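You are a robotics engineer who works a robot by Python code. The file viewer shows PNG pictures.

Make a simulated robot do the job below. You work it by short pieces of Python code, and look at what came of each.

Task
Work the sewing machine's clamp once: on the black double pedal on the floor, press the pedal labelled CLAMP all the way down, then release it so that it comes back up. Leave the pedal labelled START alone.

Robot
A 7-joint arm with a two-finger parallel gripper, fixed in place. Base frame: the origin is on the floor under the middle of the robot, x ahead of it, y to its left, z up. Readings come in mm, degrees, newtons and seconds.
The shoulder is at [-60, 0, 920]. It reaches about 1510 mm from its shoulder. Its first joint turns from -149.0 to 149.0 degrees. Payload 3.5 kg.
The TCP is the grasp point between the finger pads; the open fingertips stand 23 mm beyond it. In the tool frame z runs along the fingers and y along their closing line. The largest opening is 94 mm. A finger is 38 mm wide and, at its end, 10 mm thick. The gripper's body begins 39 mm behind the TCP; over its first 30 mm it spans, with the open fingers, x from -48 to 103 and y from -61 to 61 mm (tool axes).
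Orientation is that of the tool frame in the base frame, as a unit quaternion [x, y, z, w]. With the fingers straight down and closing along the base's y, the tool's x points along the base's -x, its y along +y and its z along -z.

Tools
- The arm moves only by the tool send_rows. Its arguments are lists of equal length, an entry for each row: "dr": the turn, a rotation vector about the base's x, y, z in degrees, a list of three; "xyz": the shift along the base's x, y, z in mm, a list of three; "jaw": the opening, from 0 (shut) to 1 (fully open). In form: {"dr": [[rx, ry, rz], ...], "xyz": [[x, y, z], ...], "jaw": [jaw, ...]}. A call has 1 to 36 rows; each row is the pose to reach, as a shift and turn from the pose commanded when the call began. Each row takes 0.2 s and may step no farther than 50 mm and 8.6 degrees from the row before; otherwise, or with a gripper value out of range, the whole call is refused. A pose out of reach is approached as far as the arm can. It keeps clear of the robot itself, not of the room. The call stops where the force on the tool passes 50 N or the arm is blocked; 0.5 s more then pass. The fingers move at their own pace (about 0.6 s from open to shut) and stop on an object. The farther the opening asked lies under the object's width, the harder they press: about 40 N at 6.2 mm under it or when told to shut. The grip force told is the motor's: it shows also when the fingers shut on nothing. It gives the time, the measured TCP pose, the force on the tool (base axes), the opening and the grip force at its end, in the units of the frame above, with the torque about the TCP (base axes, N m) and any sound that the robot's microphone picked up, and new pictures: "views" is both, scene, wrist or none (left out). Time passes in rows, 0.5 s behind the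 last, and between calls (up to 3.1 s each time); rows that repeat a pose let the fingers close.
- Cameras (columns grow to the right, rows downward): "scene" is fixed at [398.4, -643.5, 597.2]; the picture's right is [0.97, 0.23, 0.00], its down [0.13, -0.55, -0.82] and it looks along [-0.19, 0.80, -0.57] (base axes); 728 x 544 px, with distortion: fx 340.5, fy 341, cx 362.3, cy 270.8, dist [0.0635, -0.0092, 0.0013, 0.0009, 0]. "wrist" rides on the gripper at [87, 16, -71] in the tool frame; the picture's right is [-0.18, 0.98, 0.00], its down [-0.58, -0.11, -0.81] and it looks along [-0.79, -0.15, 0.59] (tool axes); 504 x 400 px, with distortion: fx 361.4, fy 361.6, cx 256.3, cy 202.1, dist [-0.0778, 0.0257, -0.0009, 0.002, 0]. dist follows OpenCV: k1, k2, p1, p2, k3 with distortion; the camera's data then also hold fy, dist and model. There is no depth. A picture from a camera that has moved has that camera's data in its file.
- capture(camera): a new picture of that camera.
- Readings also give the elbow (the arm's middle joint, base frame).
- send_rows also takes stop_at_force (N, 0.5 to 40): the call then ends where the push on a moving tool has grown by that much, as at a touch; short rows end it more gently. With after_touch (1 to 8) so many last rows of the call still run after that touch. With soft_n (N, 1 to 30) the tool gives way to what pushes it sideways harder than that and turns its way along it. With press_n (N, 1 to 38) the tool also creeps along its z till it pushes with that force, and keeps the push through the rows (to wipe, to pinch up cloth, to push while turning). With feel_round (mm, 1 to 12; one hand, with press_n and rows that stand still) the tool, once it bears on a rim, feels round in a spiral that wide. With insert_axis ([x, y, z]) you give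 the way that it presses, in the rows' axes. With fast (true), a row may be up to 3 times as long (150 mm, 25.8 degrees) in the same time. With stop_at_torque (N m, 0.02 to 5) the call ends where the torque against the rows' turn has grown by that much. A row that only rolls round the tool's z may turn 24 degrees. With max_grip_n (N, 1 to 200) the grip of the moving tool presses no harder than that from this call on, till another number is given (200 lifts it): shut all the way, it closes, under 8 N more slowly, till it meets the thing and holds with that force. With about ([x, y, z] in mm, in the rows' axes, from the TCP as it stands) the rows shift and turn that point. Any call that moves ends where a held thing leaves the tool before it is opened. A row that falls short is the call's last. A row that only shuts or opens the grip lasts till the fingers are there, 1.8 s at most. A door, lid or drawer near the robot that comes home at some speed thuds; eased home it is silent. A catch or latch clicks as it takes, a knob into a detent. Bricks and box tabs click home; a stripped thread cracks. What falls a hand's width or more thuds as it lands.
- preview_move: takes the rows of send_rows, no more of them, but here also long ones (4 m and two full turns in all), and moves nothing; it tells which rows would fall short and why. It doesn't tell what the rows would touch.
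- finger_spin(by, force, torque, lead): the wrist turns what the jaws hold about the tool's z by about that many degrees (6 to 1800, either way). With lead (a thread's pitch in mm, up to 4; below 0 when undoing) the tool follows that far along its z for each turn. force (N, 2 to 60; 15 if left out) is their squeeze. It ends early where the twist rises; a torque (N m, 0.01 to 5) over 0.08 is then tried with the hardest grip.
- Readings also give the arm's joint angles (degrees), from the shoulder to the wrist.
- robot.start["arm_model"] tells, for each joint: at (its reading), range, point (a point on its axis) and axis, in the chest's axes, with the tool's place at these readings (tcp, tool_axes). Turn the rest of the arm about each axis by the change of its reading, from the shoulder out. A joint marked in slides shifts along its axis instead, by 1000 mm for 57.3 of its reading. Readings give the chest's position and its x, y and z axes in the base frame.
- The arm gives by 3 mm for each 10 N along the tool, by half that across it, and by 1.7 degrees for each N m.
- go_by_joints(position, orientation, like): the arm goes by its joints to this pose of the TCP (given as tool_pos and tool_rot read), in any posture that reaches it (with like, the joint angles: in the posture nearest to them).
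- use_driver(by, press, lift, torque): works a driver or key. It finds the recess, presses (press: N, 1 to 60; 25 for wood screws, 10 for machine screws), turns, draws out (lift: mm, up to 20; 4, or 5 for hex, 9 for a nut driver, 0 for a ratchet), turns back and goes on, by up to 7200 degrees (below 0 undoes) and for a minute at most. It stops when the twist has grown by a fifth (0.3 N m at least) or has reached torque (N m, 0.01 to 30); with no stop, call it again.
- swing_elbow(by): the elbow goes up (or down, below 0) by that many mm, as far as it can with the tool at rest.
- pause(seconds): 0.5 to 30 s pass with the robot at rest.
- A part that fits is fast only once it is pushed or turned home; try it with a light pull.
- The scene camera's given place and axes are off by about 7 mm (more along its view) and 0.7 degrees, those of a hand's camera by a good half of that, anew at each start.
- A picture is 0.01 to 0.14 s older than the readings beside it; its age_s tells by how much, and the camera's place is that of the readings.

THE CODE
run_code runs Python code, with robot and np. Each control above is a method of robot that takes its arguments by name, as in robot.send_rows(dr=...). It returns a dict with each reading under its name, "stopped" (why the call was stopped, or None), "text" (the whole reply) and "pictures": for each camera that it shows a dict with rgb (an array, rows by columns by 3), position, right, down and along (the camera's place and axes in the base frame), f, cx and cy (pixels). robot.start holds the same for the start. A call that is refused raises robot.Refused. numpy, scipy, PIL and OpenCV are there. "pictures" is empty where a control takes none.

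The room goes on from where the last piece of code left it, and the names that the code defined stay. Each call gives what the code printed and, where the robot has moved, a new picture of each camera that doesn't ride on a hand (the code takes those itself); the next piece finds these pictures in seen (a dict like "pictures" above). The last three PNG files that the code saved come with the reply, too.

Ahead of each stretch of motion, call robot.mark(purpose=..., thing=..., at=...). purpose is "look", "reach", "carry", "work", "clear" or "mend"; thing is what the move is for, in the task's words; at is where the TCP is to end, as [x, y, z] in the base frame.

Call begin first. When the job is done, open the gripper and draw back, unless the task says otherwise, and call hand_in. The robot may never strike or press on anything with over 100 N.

Request:
begin()

```text
The code runs in /workdir/runs/start0.
t: 0.0
tool_pos: [835.4, 521.9, 308.8]
tool_rot: [0.0, 1.0, 0.0, -0.001]
contact_force: [0.0, -1.0, 0.0]
torque: [0.04, -0.01, -0.01]
width: 93.6
grasp_force: 0.1
joint angles: [-30.3, 67.1, 14.9, 18.6, 0.0, -67.1, 30.3]
elbow: [757.4, 475.0, 519.8]
chest position: [-59.7, 1.1, 919.3]
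chest axes: [[1.0, 0.0, 0.0001], [0.0, 1.0, -0.0011], [-0.0001, 0.0011, 1.0]]
at 0 s; pictures: scene
```

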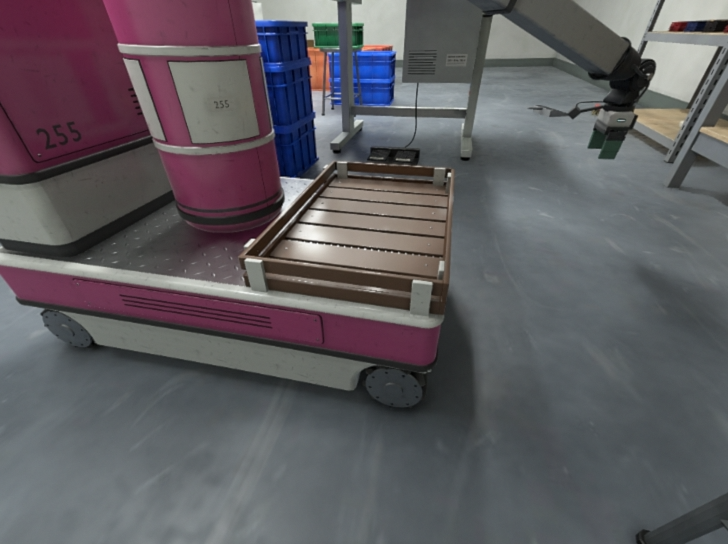

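```python
from PIL import Image
import cv2
print(robot.start.keys())
print(robot.start['arm_model'])
s=robot.capture(camera='scene'); w=robot.capture(camera='wrist')
S=s['pictures']['scene']; W=w['pictures']['wrist']
print({k:v for k,v in S.items() if k!='rgb'}); print({k:v for k,v in W.items() if k!='rgb'})
Image.fromarray(S['rgb']).crop((300,0,520,200)).resize((1100,1000),Image.LANCZOS).save('a.png')
Image.fromarray(S['rgb']).crop((360,135,430,175)).resize((1120,640),Image.BICUBIC).save('b.png')
Image.fromarray(W['rgb']).resize((1008,800),Image.LANCZOS).save('c.png')
```

```text
dict_keys(['stopped', 'text', 't', 'tool_pos', 'tool_rot', 'contact_force', 'torque', 'width', 'grasp_force', 'joint angles', 'elbow', 'chest position', 'chest axes', 'pictures', 'arm_model'])
{'at': [-30.25, 67.12, 14.94, 18.57, -0.01, -67.12, 30.25], 'range': [[-147.0, 147.0], [38.0, 138.0], [0.0, 23.0], [0.0, 23.0], [-164.0, 164.0], [-115.0, 115.0], [-172.0, 172.0]], 'point': [[0.1, -0.8, -129.1], [0.1, -1.0, 0.9], [541.8, 315.3, -263.6], [815.7, 475.2, -397.2], [815.7, 475.2, -397.2], [895.2, 521.6, -436.1], [895.2, 521.7, -501.1]], 'axis': [[-0.0001, 0.0011, -1.0], [0.5038, -0.8638, -0.001], [0.7957, 0.4646, -0.3885], [0.7957, 0.4646, -0.3885], [0.7957, 0.4646, -0.3885], [0.5039, -0.8638, -0.0009], [-0.0002, 0.001, -1.0]], 'slides': [False, False, True, True, False, False, False], 'tcp': [895.2, 521.8, -608.1], 'tool_axes': [[-1.0, 0.0, 0.0002], [0.0, 1.0, 0.001], [-0.0002, 0.001, -1.0]]}
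{'position': array([ 398.4, -643.5,  597.2]), 'right': array([0.9722, 0.2342, 0.    ]), 'down': array([ 0.1334, -0.5539, -0.8218]), 'along': array([-0.1925,  0.7989, -0.5698]), 'f': 340.5, 'cx': 362.3, 'cy': 270.8, 'fy': 341.0, 'dist': array([ 0.0635, -0.0092,  0.0013,  0.0009,  0.    ]), 'model': 'radial', 'age_s': 0.101}
{'position': array([748. , 539.2, 379.1]), 'right': array([ 1.844e-01,  9.828e-01, -5.000e-04]), 'down': array([ 0.582 , -0.1087,  0.8059]), 'along': array([ 0.792 , -0.1489, -0.592 ]), 'f': 361.4, 'cx': 256.3, 'cy': 202.1, 'fy': 361.6, 'dist': array([-0.0778,  0.0257, -0.0009,  0.002 ,  0.    ]), 'model': 'radial', 'age_s': 0.036}
at 0 s; pictures: a.png, b.png, c.png
```

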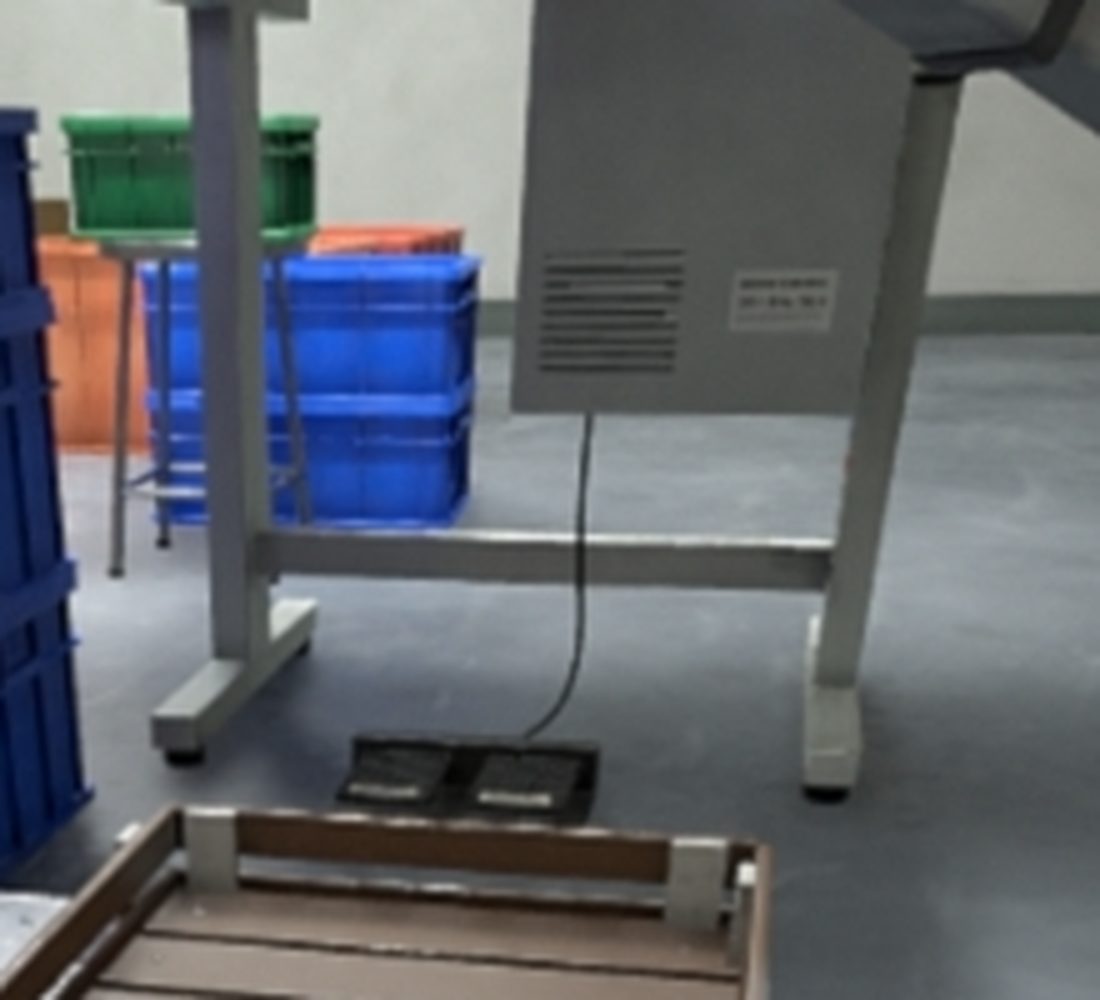

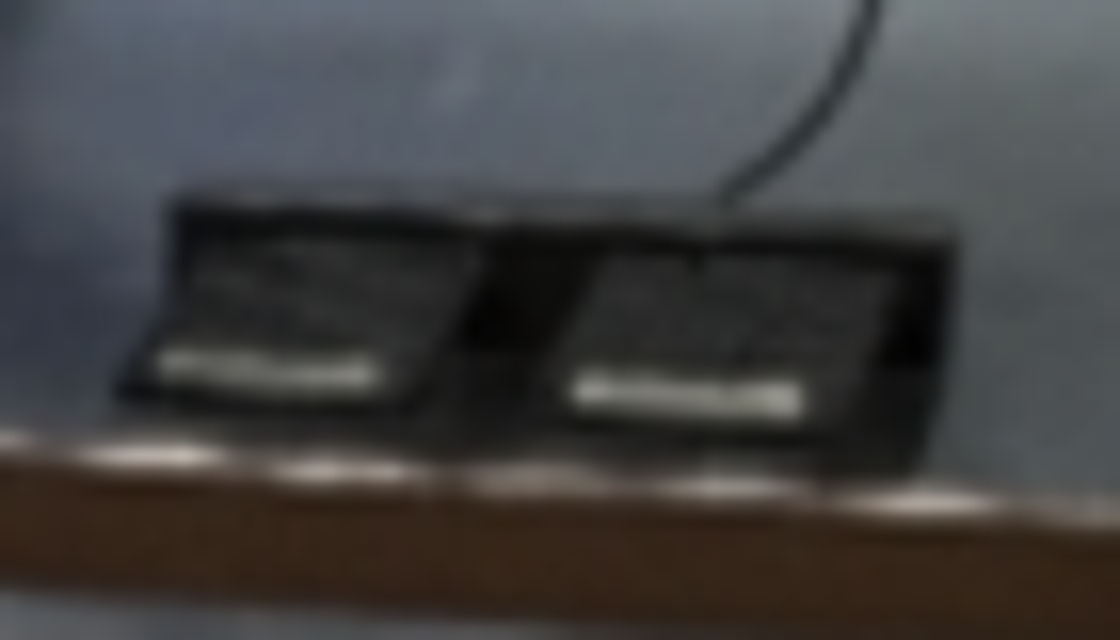

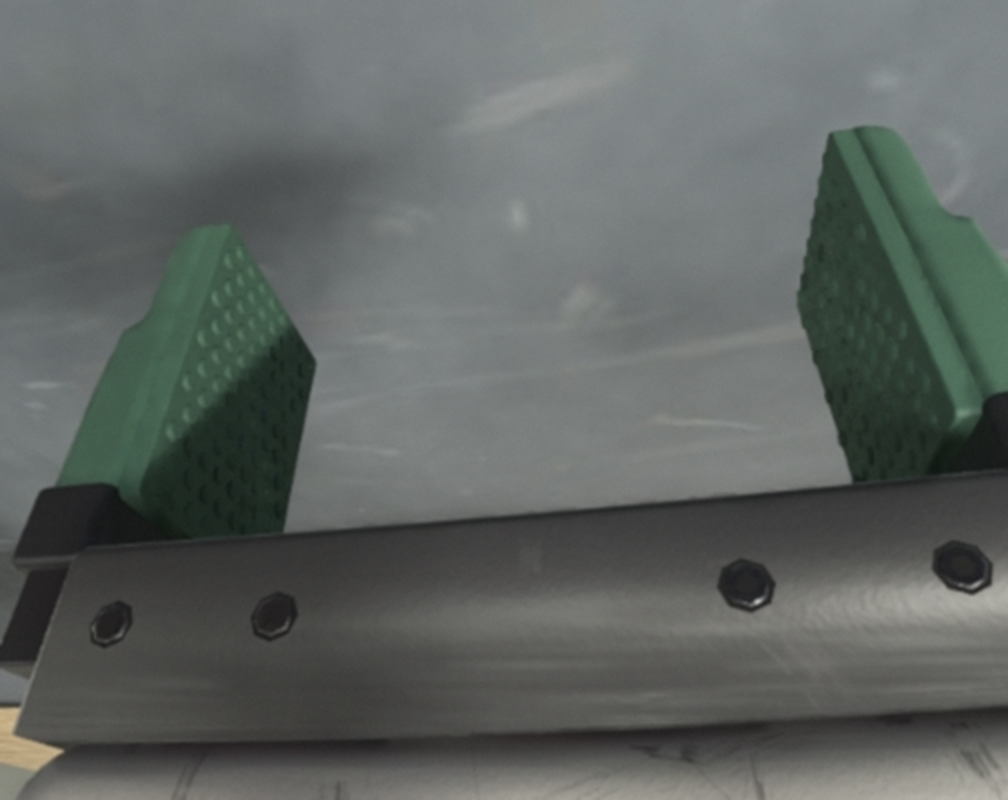

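```python
from scipy.spatial.transform import Rotation as R
def ray(P,u,v):
    K=np.array([[P['f'],0,P['cx']],[0,P['fy'],P['cy']],[0,0,1.]])
    x,y=cv2.undistortPoints(np.array([[[u,v]]],float),K,np.array(P['dist'],float))[0,0]
    d=x*P['right']+y*P['down']+P['along']; return d/np.linalg.norm(d)
def onz(P,u,v,z):
    d=ray(P,u,v); return P['position']+d*(z-P['position'][2])/d[2]
def ony(P,u,v,y):
    d=ray(P,u,v); return P['position']+d*(y-P['position'][1])/d[1]
def proj(P,X):
    K=np.array([[P['f'],0,P['cx']],[0,P['fy'],P['cy']],[0,0,1.]])
    X=np.atleast_2d(np.array(X,float))-P['position']
    c=np.stack([X@P['right'],X@P['down'],X@P['along']],1)
    return cv2.projectPoints(c,np.zeros(3),np.zeros(3),K,np.array(P['dist'],float))[0][:,0]
np.set_printoptions(precision=1,suppress=True)
def b(x,y): return 360+x/16-.5,135+y/16-.5
def a(x,y): return 300+x/5-.5,y/5-.5
for n,p,z in [('labL',b(268,368),30),('labR',b(688,394),30),('backL',b(170,200),45),('backR',b(958,220),45),('frontL',b(115,400),20),('footL',a(183,765),0),('footR',a(826,800),0),('footLback',a(300,655),0),('legL',a(235,660),65),('legR',a(838,688),65),('crate',a(92,800),0),('crate2',a(0,880),0)]:
    print(n,onz(S,*p,z))
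for z in (250,300,350):
    print(z,onz(S,*a(175,810),z),onz(S,*a(770,845),z),onz(S,243,258,z),onz(S,447,284,z))
for y in (800,900,1000,1100,1200):
    print(y,'boxBL',ony(S,*a(513,412),y),'boxBR',ony(S,*a(850,415),y),'top',ony(S,*a(530,0),y),'Ltop',ony(S,*a(300,18),y))
print(onz(S,395,407,0),onz(S,75,347,0))
Image.fromarray(S['rgb']).crop((440,0,728,200)).resize((1152,800),Image.LANCZOS).save('a.png')
Image.fromarray(S['rgb']).resize((1456,1088),Image.LANCZOS).save('b.png')
```

```text
labL [  23.7 1241.6   30. ]
labR [ 169.5 1244.7   30. ]
backL [ -42.9 1383.9   45. ]
backR [ 241.5 1420.7   45. ]
frontL [ -27.3 1226.6   20. ]
footL [-253.9 1382.6    0. ]
footR [ 502.9 1411.     0. ]
footLback [-250.7 1960.4    0. ]
legL [-256.  1630.3   65. ]
legR [ 505.5 1647.2   65. ]
crate [-314.3 1224.3    0. ]
crate2 [-315.3  948.4    0. ]
250 [ 44.1 435.4 250. ] [425.7 450.8 250. ] [  53.2 -168.1  250. ] [ 429.2 -161.1  250. ]
300 [ 95.2 280.  300. ] [421.8 293.3 300. ] [ 102.9 -236.5  300. ] [ 424.8 -230.6  300. ]
350 [146.2 124.7 350. ] [417.9 135.7 350. ] [ 152.6 -305.   350. ] [ 420.3 -300.   350. ]
800 boxBL [201.5 800.  440.9] boxBR [440.9 800.  442.4] top [195.3 800.  670.3] Ltop [ 40.3 800.  663.6]
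900 boxBL [187.9 900.  430.1] boxBR [443.8 900.  431.7] top [181.3 900.  675.3] Ltop [ 15.5 900.  668.2]
1000 boxBL [ 174.3 1000.   419.2] boxBR [ 446.8 1000.   420.9] top [ 167.2 1000.   680.4] Ltop [  -9.3 1000.   672.8]
1100 boxBL [ 160.6 1100.   408.4] boxBR [ 449.7 1100.   410.2] top [ 153.1 1100.   685.4] Ltop [ -34.1 1100.   677.5]
1200 boxBL [ 147.  1200.   397.6] boxBR [ 452.6 1200.   399.5] top [ 139.1 1200.   690.5] Ltop [ -58.9 1200.   682.1]
[ 366.6 -241.1    0. ] [-365.4 -251.1    0. ]
at 0 s; pictures: a.png, b.png
```

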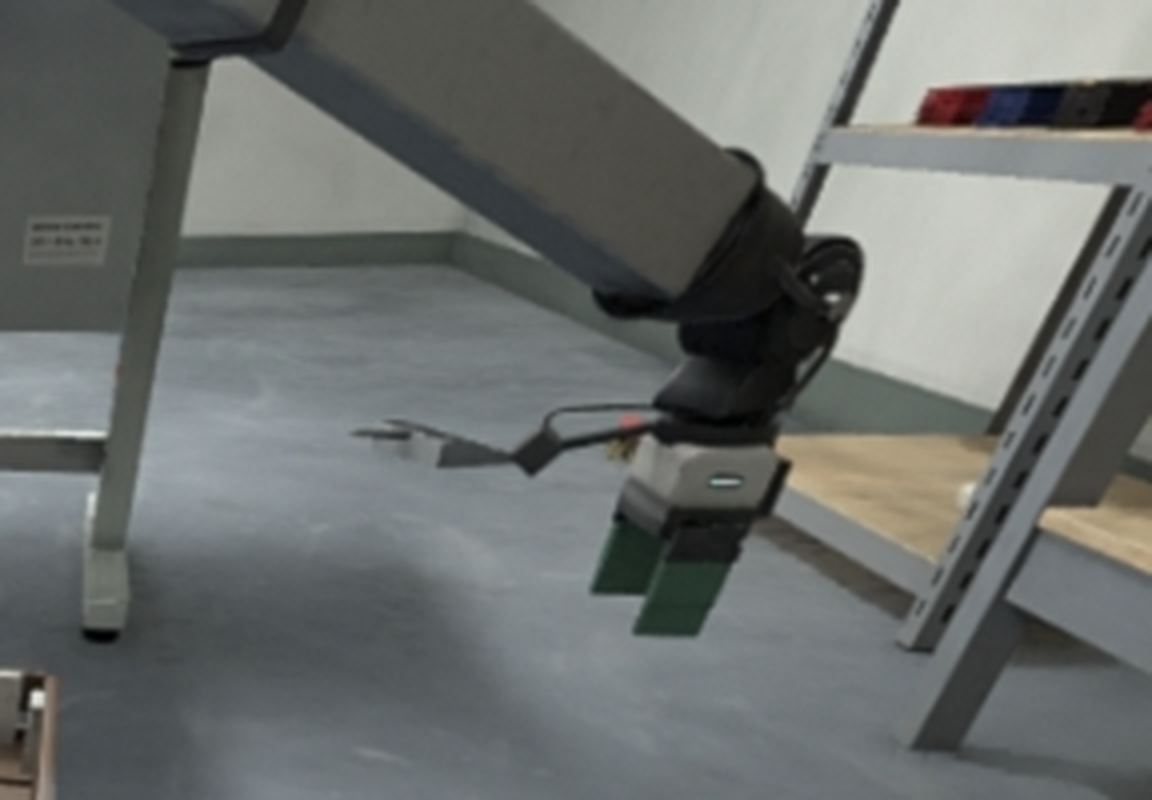

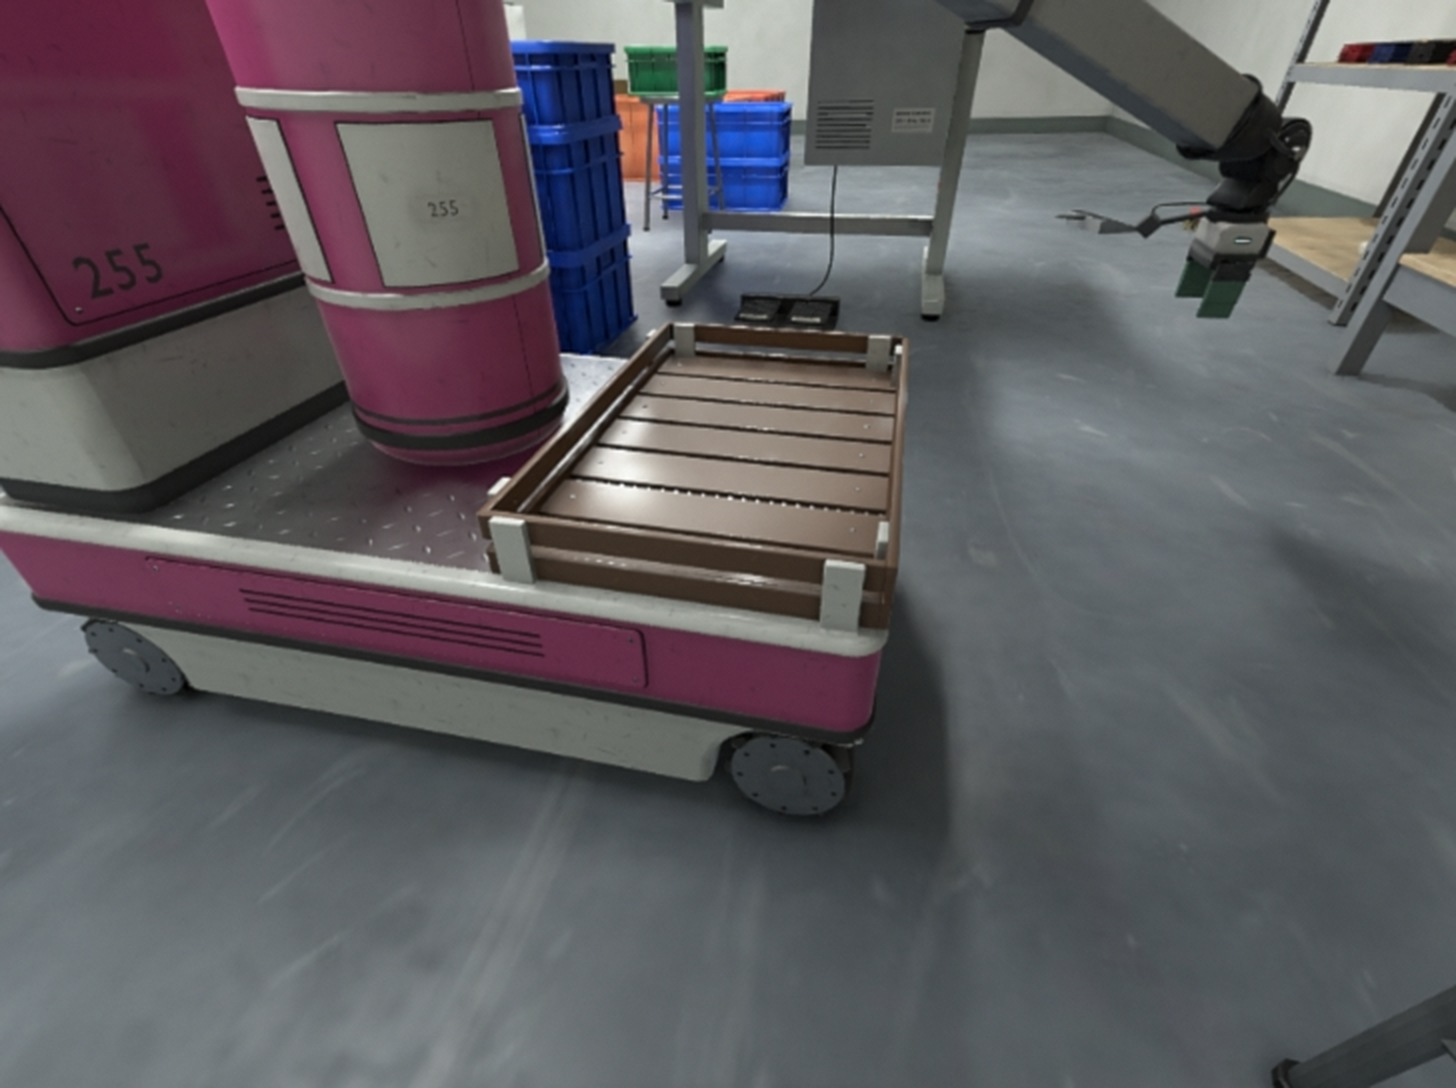

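```python
im=cv2.resize(S['rgb'][60:180,520:680],None,fx=7,fy=7,interpolation=cv2.INTER_CUBIC)
pts=[[835.4+sx*19,521.9+sy*52,285.8] for sx in(-1,1) for sy in (-1,1)]+[[748,539.2,379.1]]
for u,v in proj(S,pts):
    cv2.circle(im,(int((u+.5-520)*7),int((v+.5-60)*7)),4,(255,0,0),-1)
Image.fromarray(im).save('a.png')
R0=R.from_quat(robot.start['tool_rot']); p0=np.array(robot.start['tool_pos'])
Rdown=R.from_quat([0,1,0,0])
def ori(az,tilt): # fingers lean outward along azimuth az by tilt
    return R.from_euler('z',az,degrees=True)*R.from_euler('y',-tilt,degrees=True)*Rdown
print(ori(90,20).as_matrix().round(2))
for tgt,t in [([100,950,200],15),([170,1180,40],20),([170,1180,40],40),([24,1180,40],40),([24,1120,40],15)]:
    r=robot.preview_move(dr=[list((ori(90,t)*R0.inv()).as_rotvec(degrees=True))],xyz=[list(np.array(tgt)-p0)],jaw=[1])
    print(tgt,t,r['text'])
```

```text
[[-0.  -1.   0. ]
 [-0.9  0.   0.3]
 [-0.3 -0.  -0.9]]
[100, 950, 200] 15 every row is in reach
[170, 1180, 40] 20 every row is in reach
[170, 1180, 40] 40 every row is in reach
[24, 1180, 40] 40 every row is in reach
[24, 1120, 40] 15 every row is in reach
at 0 s; pictures: scene, a.png
```

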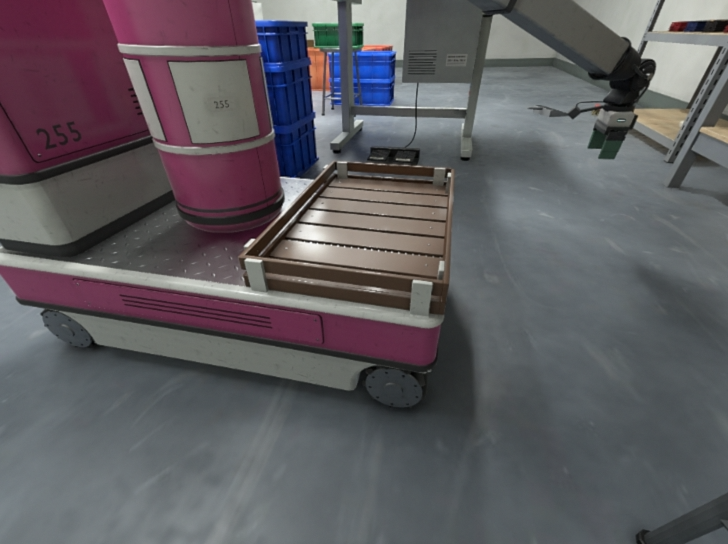

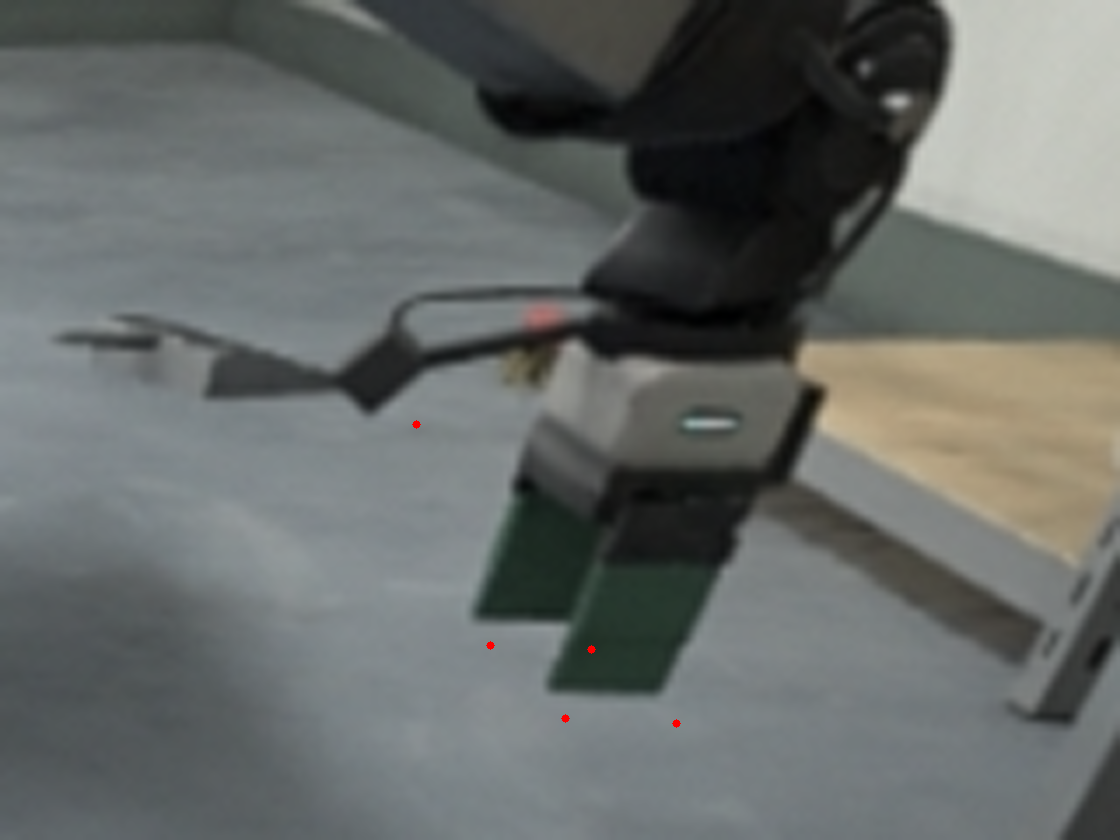

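```python
cmd_p=p0.copy(); cmd_R=R0
def prof(n,acc=0.25):
    t=(np.arange(n)+.5)/n; v=np.minimum(1,np.minimum(t,1-t)/acc); return np.cumsum(v)/v.sum()
def rows(p,Rt,n,j0,j1):
    s=prof(n); rv=(Rt*cmd_R.inv()).as_rotvec(degrees=True); d=np.array(p,float)-cmd_p
    return dict(dr=[(rv*k).tolist() for k in s],xyz=[(d*k).tolist() for k in s],jaw=[float(np.clip(j0+(j1-j0)*k,0,1)) for k in s])
tgt=np.array([105,1010,165.]); Rt=ori(90,15)
rw=rows(tgt,Rt,26,1,1)
print(robot.preview_move(**rw)['text'])
robot.mark(purpose='reach',thing='pedal labelled CLAMP',at=tgt.tolist())
r=robot.send_rows(**rw,views='both'); print(r['text'])
cmd_p=tgt; cmd_R=Rt
W1=r['pictures']['wrist']; S1=r['pictures']['scene']; r1=r
Image.fromarray(W1['rgb']).rotate(180).resize((1512,1200),Image.LANCZOS).save('c.png')
```

```text
every row is in reach
t: 6.2
tool_pos: [104.6, 1010.4, 167.1]
tool_rot: [-0.699, 0.703, 0.092, 0.091]
contact_force: [0.6, 0.2, 0.1]
torque: [0.02, 0.01, -0.03]
width: 93.6
grasp_force: 0.0
joint angles: [-80.3, 59.2, 15.7, 18.7, 3.5, -44.4, -11.6]
elbow: [92.6, 883.0, 388.7]
joints allow a turn about the tool's z of: [180.0, -160.0]
chest position: [-60.0, 1.8, 920.3]
chest axes: [[1.0, 0.0, 0.0006], [0.0, 1.0, -0.0018], [-0.0006, 0.0018, 1.0]]
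at 6 s; pictures: scene, c.png
```

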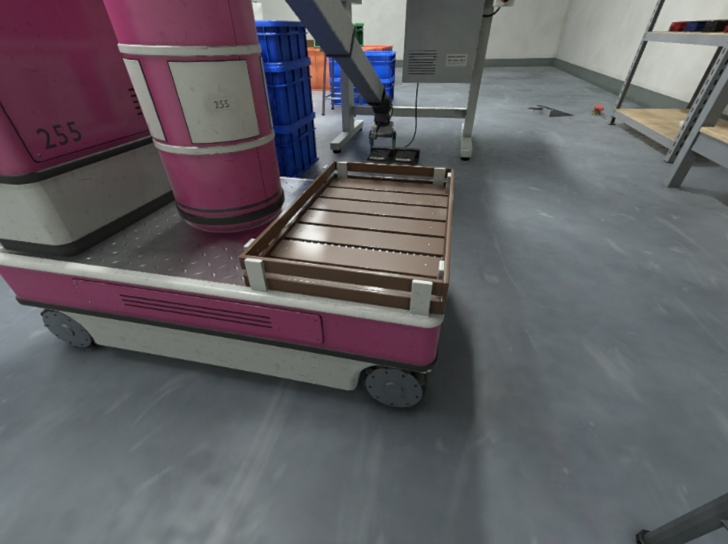

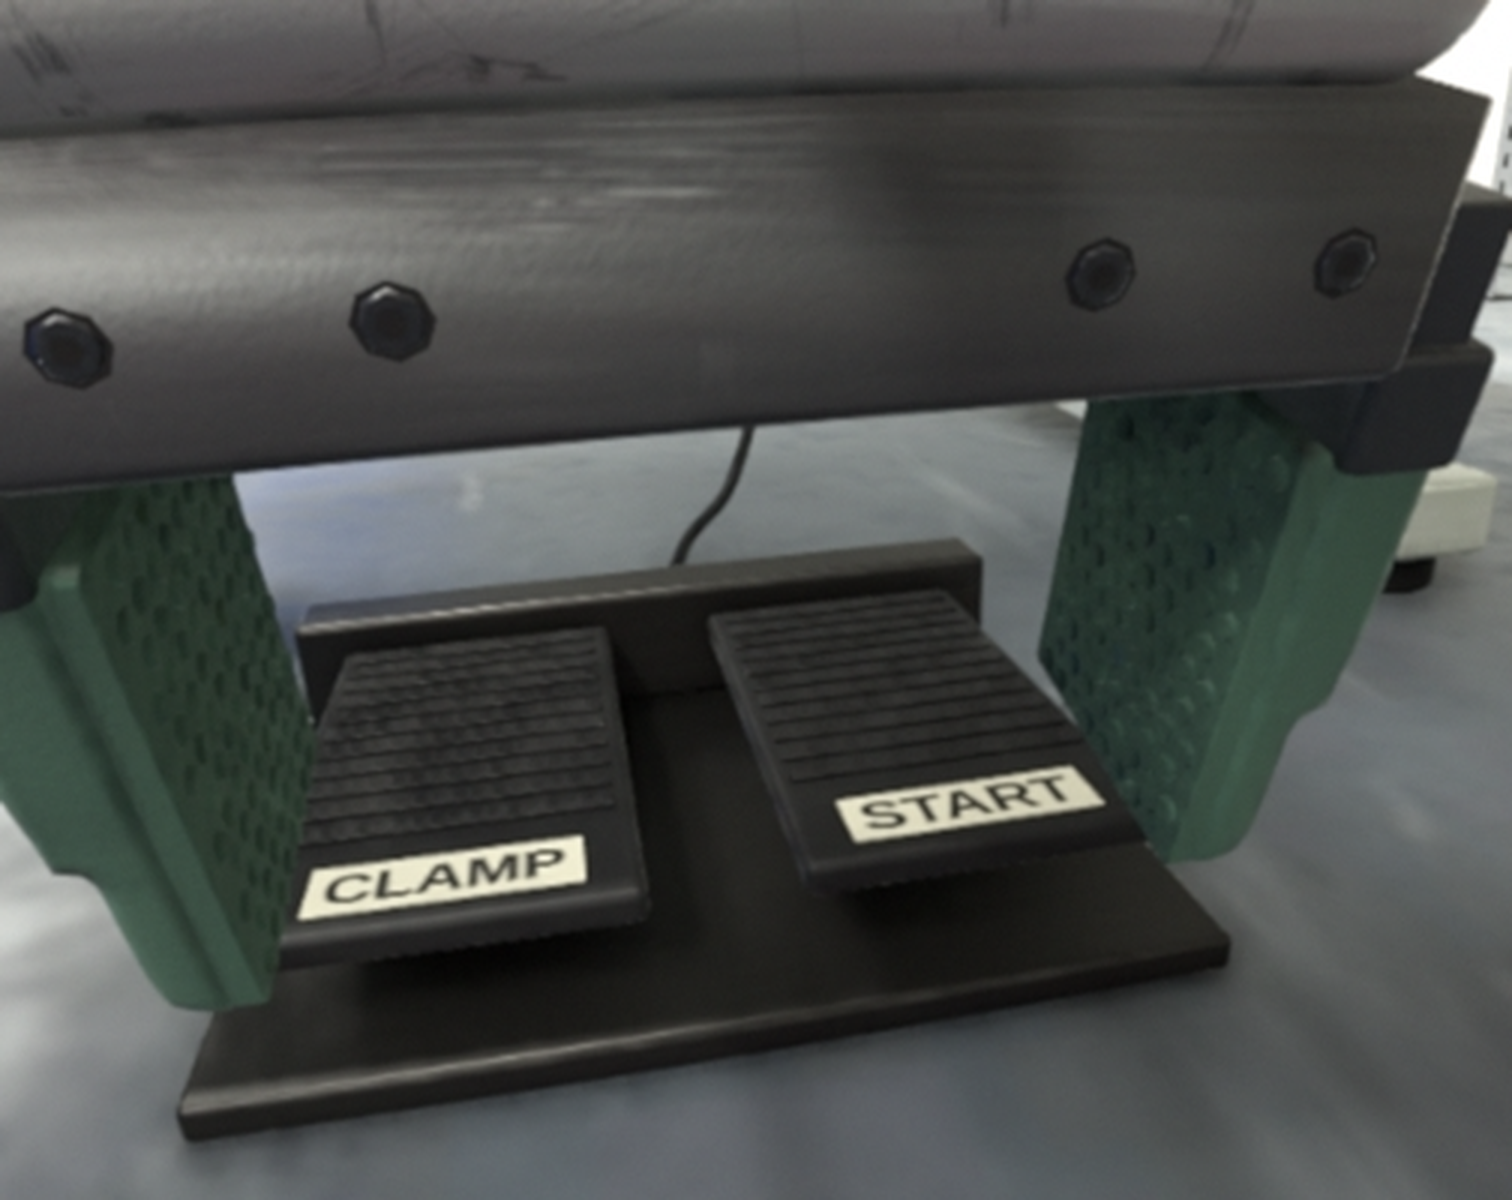

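```python
def c(x,y): return 504-x/3-.5,400-y/3-.5
print(W1['position'])
FL=onz(W1,*c(186,1143),0); FR=onz(W1,*c(1228,965),0); print('base front',FL,FR)
print('plate top', ony(W1,*c(180,1108),FL[1]),ony(W1,*c(1230,935),FR[1]))
for z in (10,12): print('wall foot',onz(W1,*c(670,695),z))
for z in (30,40,45,50,55,60,70):
    print(z,'clampLab',[onz(W1,*c(*p),z) for p in [(298,920),(587,880),(583,836),(313,870)]],'startLab',[onz(W1,*c(*p),z) for p in [(856,843),(1106,803)]])
    print('    front',onz(W1,*c(645,893),z),onz(W1,*c(810,865),z),'back',onz(W1,*c(347,655),z),onz(W1,*c(605,626),z),onz(W1,*c(712,615),z),onz(W1,*c(945,590),z),'wall',onz(W1,*c(298,630),z),onz(W1,*c(982,558),z))
im=cv2.resize(S1['rgb'][100:175,350:430],None,fx=14,fy=14,interpolation=cv2.INTER_CUBIC)
Rm=R.from_quat(r1['tool_rot']); pm=np.array(r1['tool_pos'])
pts=[pm+Rm.apply([sx*19,sy*52,23]) for sx in(-1,1) for sy in (-1,1)]+[W1['position']]
for u,v in proj(S1,pts):
    cv2.circle(im,(int((u+.5-350)*14),int((v+.5-100)*14)),4,(255,0,0),-1)
Image.fromarray(im).save('a.png')
g=(255*(W1['rgb']/255.)**0.55).astype(np.uint8)
Image.fromarray(g).rotate(180).crop((40,160,430,400)).resize((1560,960),Image.LANCZOS).save('b.png')
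```

```text
[ 88.4 908.7 213.4]
base front [ -20.3 1121.1    0. ] [ 257.3 1120.     0. ]
plate top [ -19.  1121.1   11.3] [ 256.3 1120.    10.8]
wall foot [ 123.  1310.6   10. ]
wall foot [ 122.7 1306.6   12. ]
30 clampLab [array([   4.8, 1164.1,   30. ]), array([  83.2, 1164. ,   30. ]), array([  83.1, 1186. ,   30. ]), array([   4.8, 1187.2,   30. ])] startLab [array([ 160.5, 1162.8,   30. ]), array([ 239.2, 1163.2,   30. ])]
    front [  98.5 1154.3   30. ] [ 145.1 1155.8   30. ] back [  -8.5 1344.    30. ] [ 100.2 1343.9   30. ] [ 146.9 1342.8   30. ] [ 253.6 1341.2   30. ] wall [ -35.2 1378.9   30. ] [ 285.4 1375.6   30. ]
40 clampLab [array([   9.4, 1150.1,   40. ]), array([  83.5, 1150.1,   40. ]), array([  83.4, 1170.9,   40. ]), array([   9.4, 1172. ,   40. ])] startLab [array([ 156.6, 1148.9,   40. ]), array([ 231. , 1149.3,   40. ])]
    front [  97.9 1140.9   40. ] [ 142.  1142.3   40. ] back [  -3.2 1320.3   40. ] [  99.5 1320.2   40. ] [ 143.7 1319.1   40. ] [ 244.6 1317.6   40. ] wall [ -28.5 1353.3   40. ] [ 274.7 1350.2   40. ]
45 clampLab [array([  11.7, 1143.2,   45. ]), array([  83.6, 1143.1,   45. ]), array([  83.6, 1163.4,   45. ]), array([  11.7, 1164.4,   45. ])] startLab [array([ 154.6, 1142. ,   45. ]), array([ 226.9, 1142.4,   45. ])]
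    front [  97.7 1134.2   45. ] [ 140.5 1135.6   45. ] back [  -0.6 1308.4   45. ] [  99.2 1308.3   45. ] [ 142.1 1307.3   45. ] [ 240.1 1305.8   45. ] wall [ -25.1 1340.5   45. ] [ 269.3 1337.4   45. ]
50 clampLab [array([  13.9, 1136.2,   50. ]), array([  83.8, 1136.2,   50. ]), array([  83.7, 1155.8,   50. ]), array([  13.9, 1156.8,   50. ])] startLab [array([ 152.6, 1135.1,   50. ]), array([ 222.8, 1135.4,   50. ])]
    front [  97.4 1127.6   50. ] [ 138.9 1128.8   50. ] back [   2.  1296.5   50. ] [  98.9 1296.5   50. ] [ 140.5 1295.4   50. ] [ 235.6 1294.    50. ] wall [ -21.7 1327.6   50. ] [ 263.9 1324.7   50. ]
55 clampLab [array([  16.2, 1129.2,   55. ]), array([  83.9, 1129.2,   55. ]), array([  83.9, 1148.2,   55. ]), array([  16.2, 1149.2,   55. ])] startLab [array([ 150.7, 1128.1,   55. ]), array([ 218.7, 1128.5,   55. ])]
    front [  97.1 1120.9   55. ] [ 137.4 1122.1   55. ] back [   4.7 1284.7   55. ] [  98.6 1284.6   55. ] [ 138.9 1283.6   55. ] [ 231.1 1282.2   55. ] wall [ -18.4 1314.8   55. ] [ 258.6 1312.    55. ]
60 clampLab [array([  18.5, 1122.3,   60. ]), array([  84. , 1122.3,   60. ]), array([  84. , 1140.7,   60. ]), array([  18.5, 1141.6,   60. ])] startLab [array([ 148.7, 1121.2,   60. ]), array([ 214.6, 1121.6,   60. ])]
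    front [  96.8 1114.2   60. ] [ 135.8 1115.4   60. ] back [   7.3 1272.8   60. ] [  98.2 1272.7   60. ] [ 137.3 1271.8   60. ] [ 226.6 1270.4   60. ] wall [ -15. 1302.   60.] [ 253.2 1299.3   60. ]
70 clampLab [array([  23. , 1108.4,   70. ]), array([  84.3, 1108.3,   70. ]), array([  84.3, 1125.6,   70. ]), array([  23.1, 1126.4,   70. ])] startLab [array([ 144.8, 1107.3,   70. ]), array([ 206.3, 1107.7,   70. ])]
    front [  96.3 1100.8   70. ] [ 132.8 1101.9   70. ] back [  12.6 1249.1   70. ] [  97.6 1249.    70. ] [ 134.1 1248.1   70. ] [ 217.5 1246.9   70. ] wall [  -8.3 1276.4   70. ] [ 242.5 1273.8   70. ]
at 6 s; pictures: a.png, b.png
```

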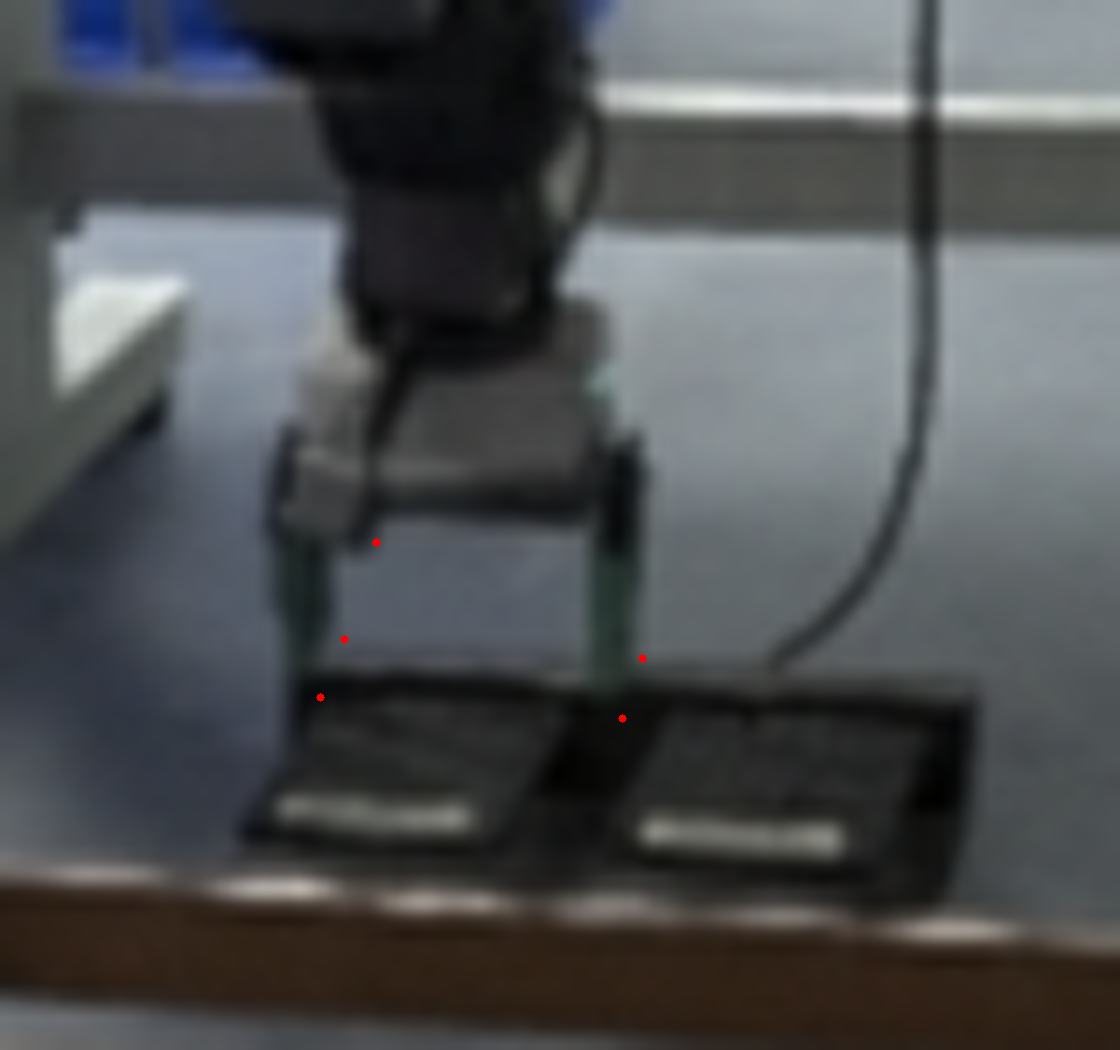

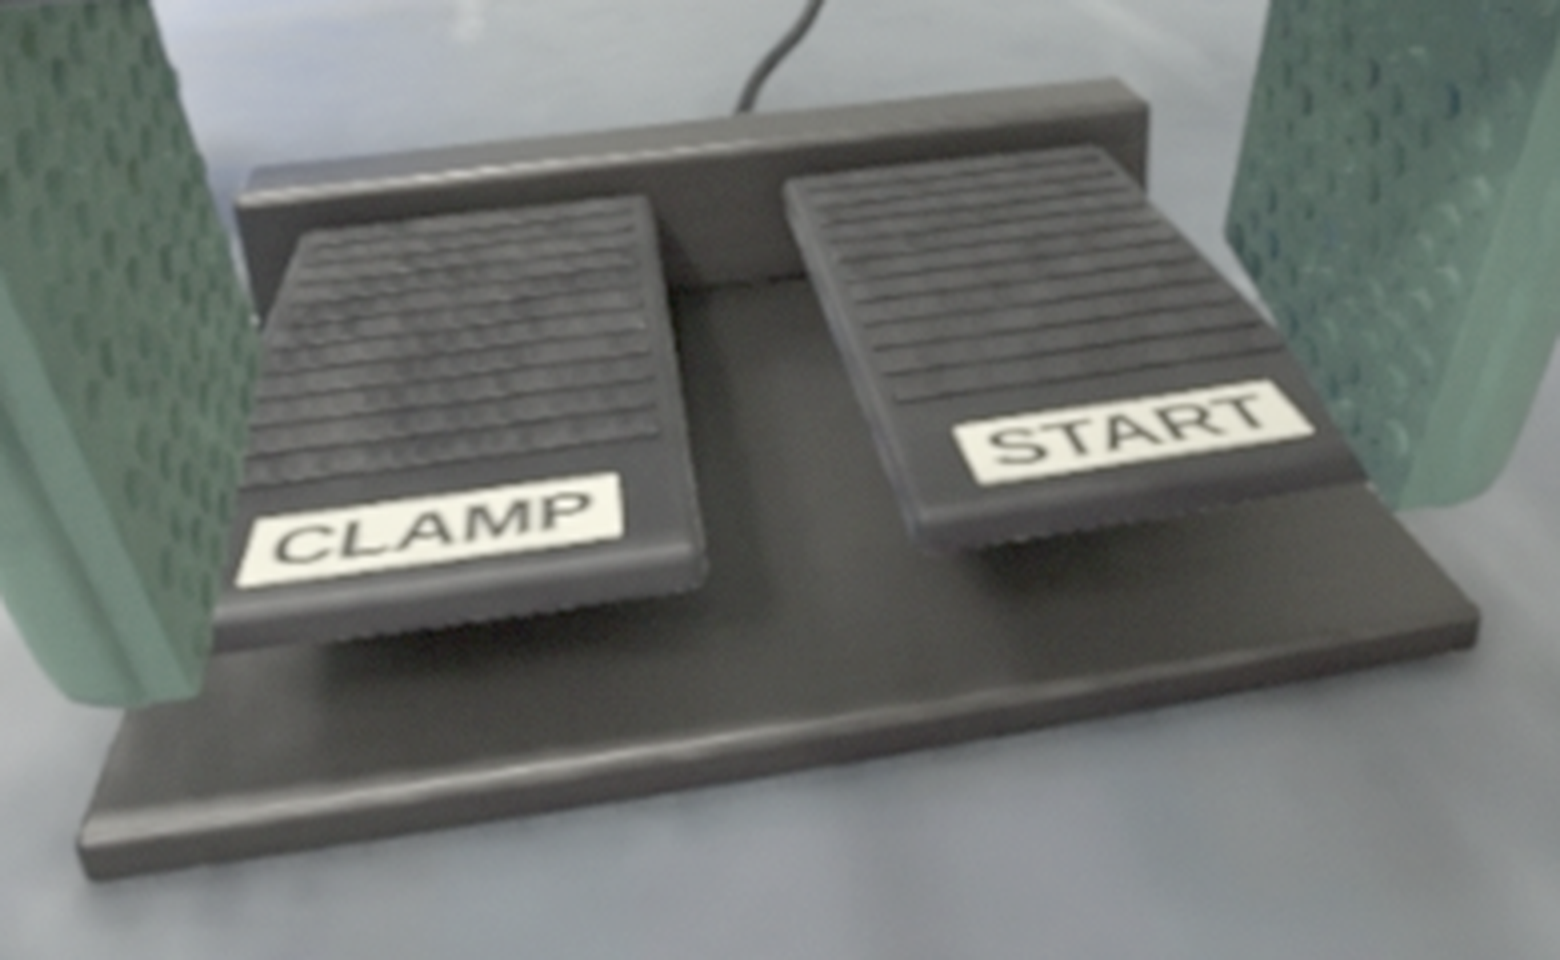

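```python
tgt=np.array([48,1168,92.]); Rt=ori(90,12)
rw=rows(tgt,Rt,9,1,0)
print(robot.preview_move(dr=[rw['dr'][-1]]*2,xyz=[rw['xyz'][-1],(tgt+[0,0,-60]-cmd_p).tolist()],jaw=[0,0])['text'])
robot.mark(purpose='reach',thing='pedal labelled CLAMP',at=tgt.tolist())
r=robot.send_rows(**rw,views='both'); print(r['text'])
cmd_p=tgt; cmd_R=Rt
W2=r['pictures']['wrist']; S2=r['pictures']['scene']; r2=r
def showW(W,n='c.png'):
    g=(255*(W['rgb']/255.)**0.7).astype(np.uint8)
    Image.fromarray(g).rotate(180).resize((1512,1200),Image.LANCZOS).save(n)
def showS(S,n='a.png'):
    Image.fromarray(cv2.resize(S['rgb'][100:175,350:430],None,fx=12,fy=12,interpolation=cv2.INTER_CUBIC)).save(n)
showW(W2); showS(S2)
```

```text
every row is in reach
t: 8.3
tool_pos: [48.2, 1168.3, 93.7]
tool_rot: [0.704, -0.703, -0.072, -0.075]
contact_force: [0.1, -0.2, 0.1]
torque: [-0.01, 0.02, 0.0]
width: 0.0
grasp_force: 31.4
joint angles: [-84.5, 60.1, 20.9, 23.4, 1.3, -48.0, -6.3]
elbow: [39.3, 1043.6, 315.3]
joints allow a turn about the tool's z of: [170.0, -160.0]
chest position: [-60.0, 2.0, 920.2]
chest axes: [[1.0, 0.0, 0.0007], [0.0, 1.0, -0.0021], [-0.0006, 0.0021, 1.0]]
at 8 s; pictures: scene, c.png, a.png
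```

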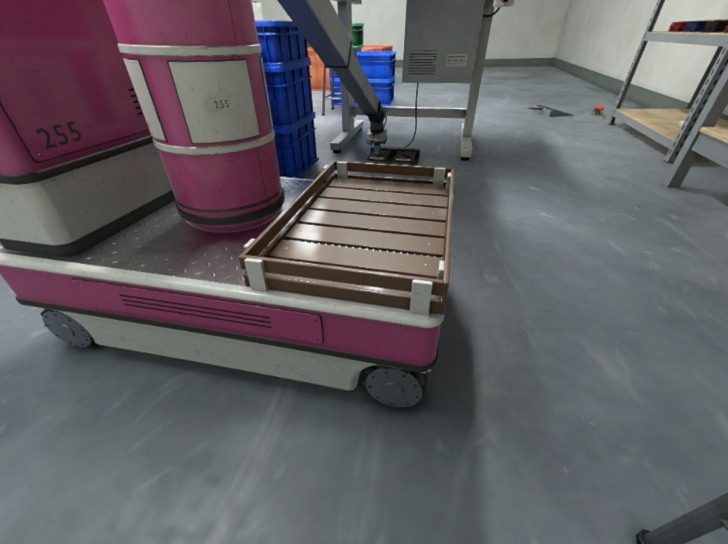

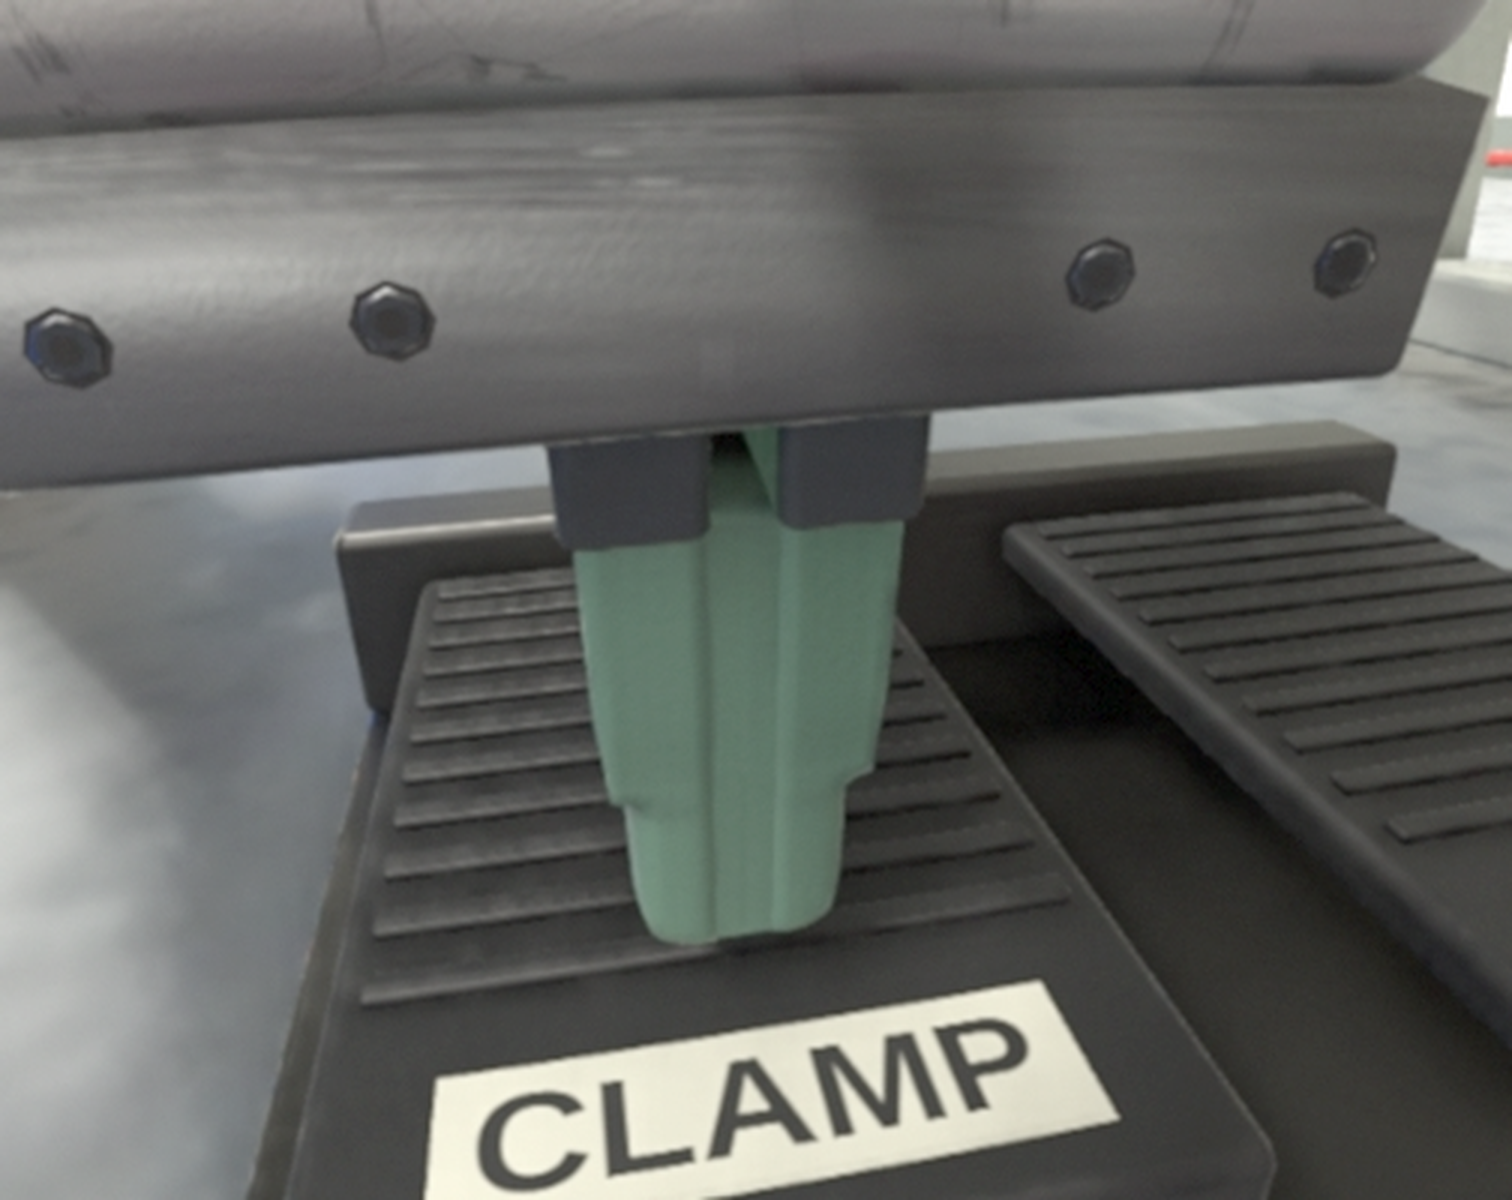

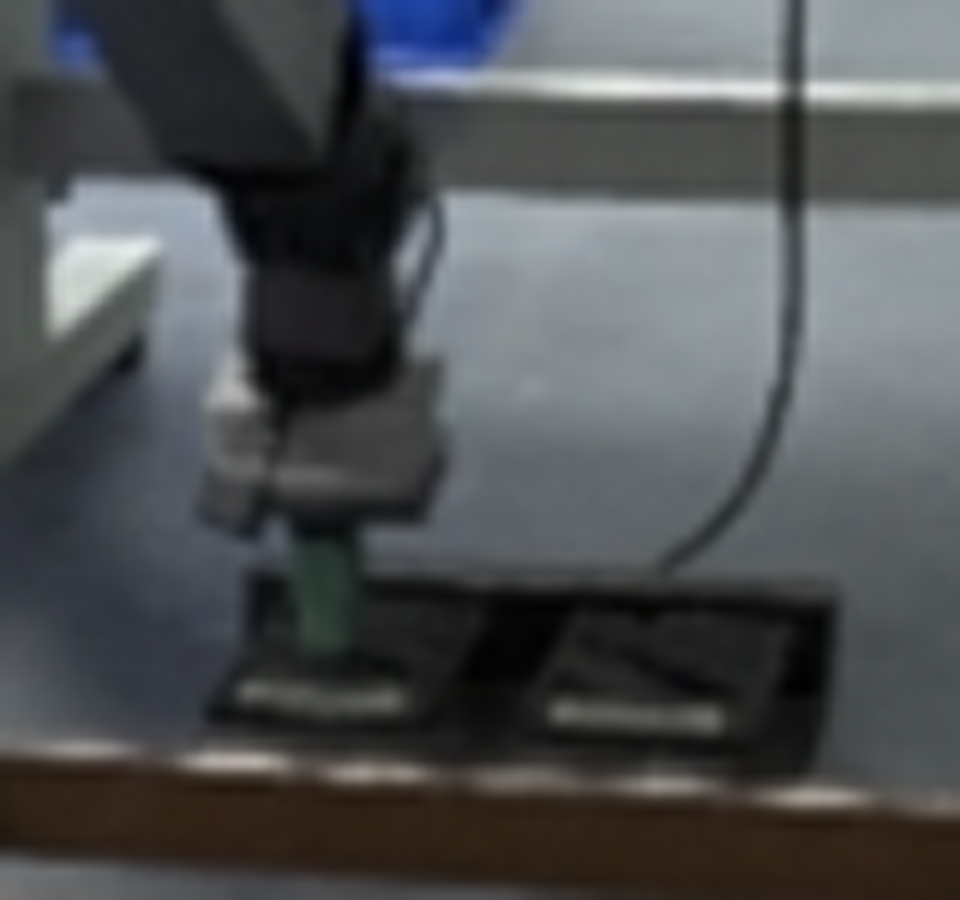

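```python
def tri(obs):
    A=np.zeros((3,3)); B=np.zeros(3)
    for P,uv in obs:
        d=ray(P,*uv); M=np.eye(3)-np.outer(d,d); A+=M; B+=M@P['position']
    X=np.linalg.solve(A,B); return X,[ (proj(P,X)[0]-uv) for P,uv in obs]
for n,p,q in [('labTL',(313,870),(437,1078)),('labTR',(583,836),(1041,980)),('labBR',(587,880),(1121,1118)),('startBL',(712,615),(1005,527)),('startBR',(945,590),(1355,492)),('wallR',(982,558),(1396,445))]:
    print(n,tri([(W1,c(*p)),(W2,c(*q))]))
Rm=R.from_quat(r2['tool_rot']); pm=np.array(r2['tool_pos'])
print(pm+Rm.apply([19,0,23]),pm+Rm.apply([-19,0,23]))
print('front edge top/bottom',ony(W1,*c(640,893),1131),ony(W1,*c(640,922),1131))
```

```text
labTL (array([  11.4, 1161.7,   46.4]), [array([ 1.3, -0.7]), array([-2.9,  1.6])])
labTR (array([  83.4, 1161.8,   45.6]), [array([ 0.2, -0.4]), array([-0.3,  0.9])])
labBR (array([  83.3, 1140.7,   46.2]), [array([ 0.4, -0.7]), array([-0.7,  1.7])])
startBL (array([ 143.2, 1315.4,   41.9]), [array([0. , 0.2]), array([-0. , -0.3])])
startBR (array([ 239.6, 1304.9,   46. ]), [array([0. , 0.5]), array([-0.1, -0.7])])
wallR (array([ 260.2, 1316.2,   54.1]), [array([0.1, 0.6]), array([-0.1, -0.8])])
[  48.3 1154.5   67.3] [  48.3 1191.6   75.1]
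front edge top/bottom [  96.3 1131.    47.6] [  95.6 1131.    38.9]
at 8 s; pictures: none, as the robot has not moved
```

```python
robot.mark(purpose='work',thing='pedal labelled CLAMP',at=[48,1168,53])
zs=[-4,-9,-14,-18,-21,-24,-27,-30,-32]
r=robot.send_rows(dr=[[0,0,0]]*len(zs),xyz=[[0,0,z] for z in zs],jaw=[0]*len(zs),stop_at_force=38,views='both'); print(r['text'], r['stopped'])
W3=r['pictures']['wrist']; r3=r
showW(W3)
```

```text
t: 10.5
tool_pos: [48.9, 1168.4, 65.2]
tool_rot: [0.704, -0.703, -0.072, -0.075]
contact_force: [0.6, -0.3, 9.0]
torque: [-0.13, -0.02, 0.0]
width: 0.0
grasp_force: 30.9
joint angles: [-84.6, 59.0, 21.8, 23.3, 1.3, -47.0, -6.3]
elbow: [45.2, 1045.3, 287.9]
joints allow a turn about the tool's z of: [170.0, -160.0]
chest position: [-60.0, 1.5, 920.3]
chest axes: [[1.0, 0.0, 0.0007], [0.0, 1.0, -0.0015], [-0.0007, 0.0015, 1.0]] None
at 11 s; pictures: scene, c.png
```

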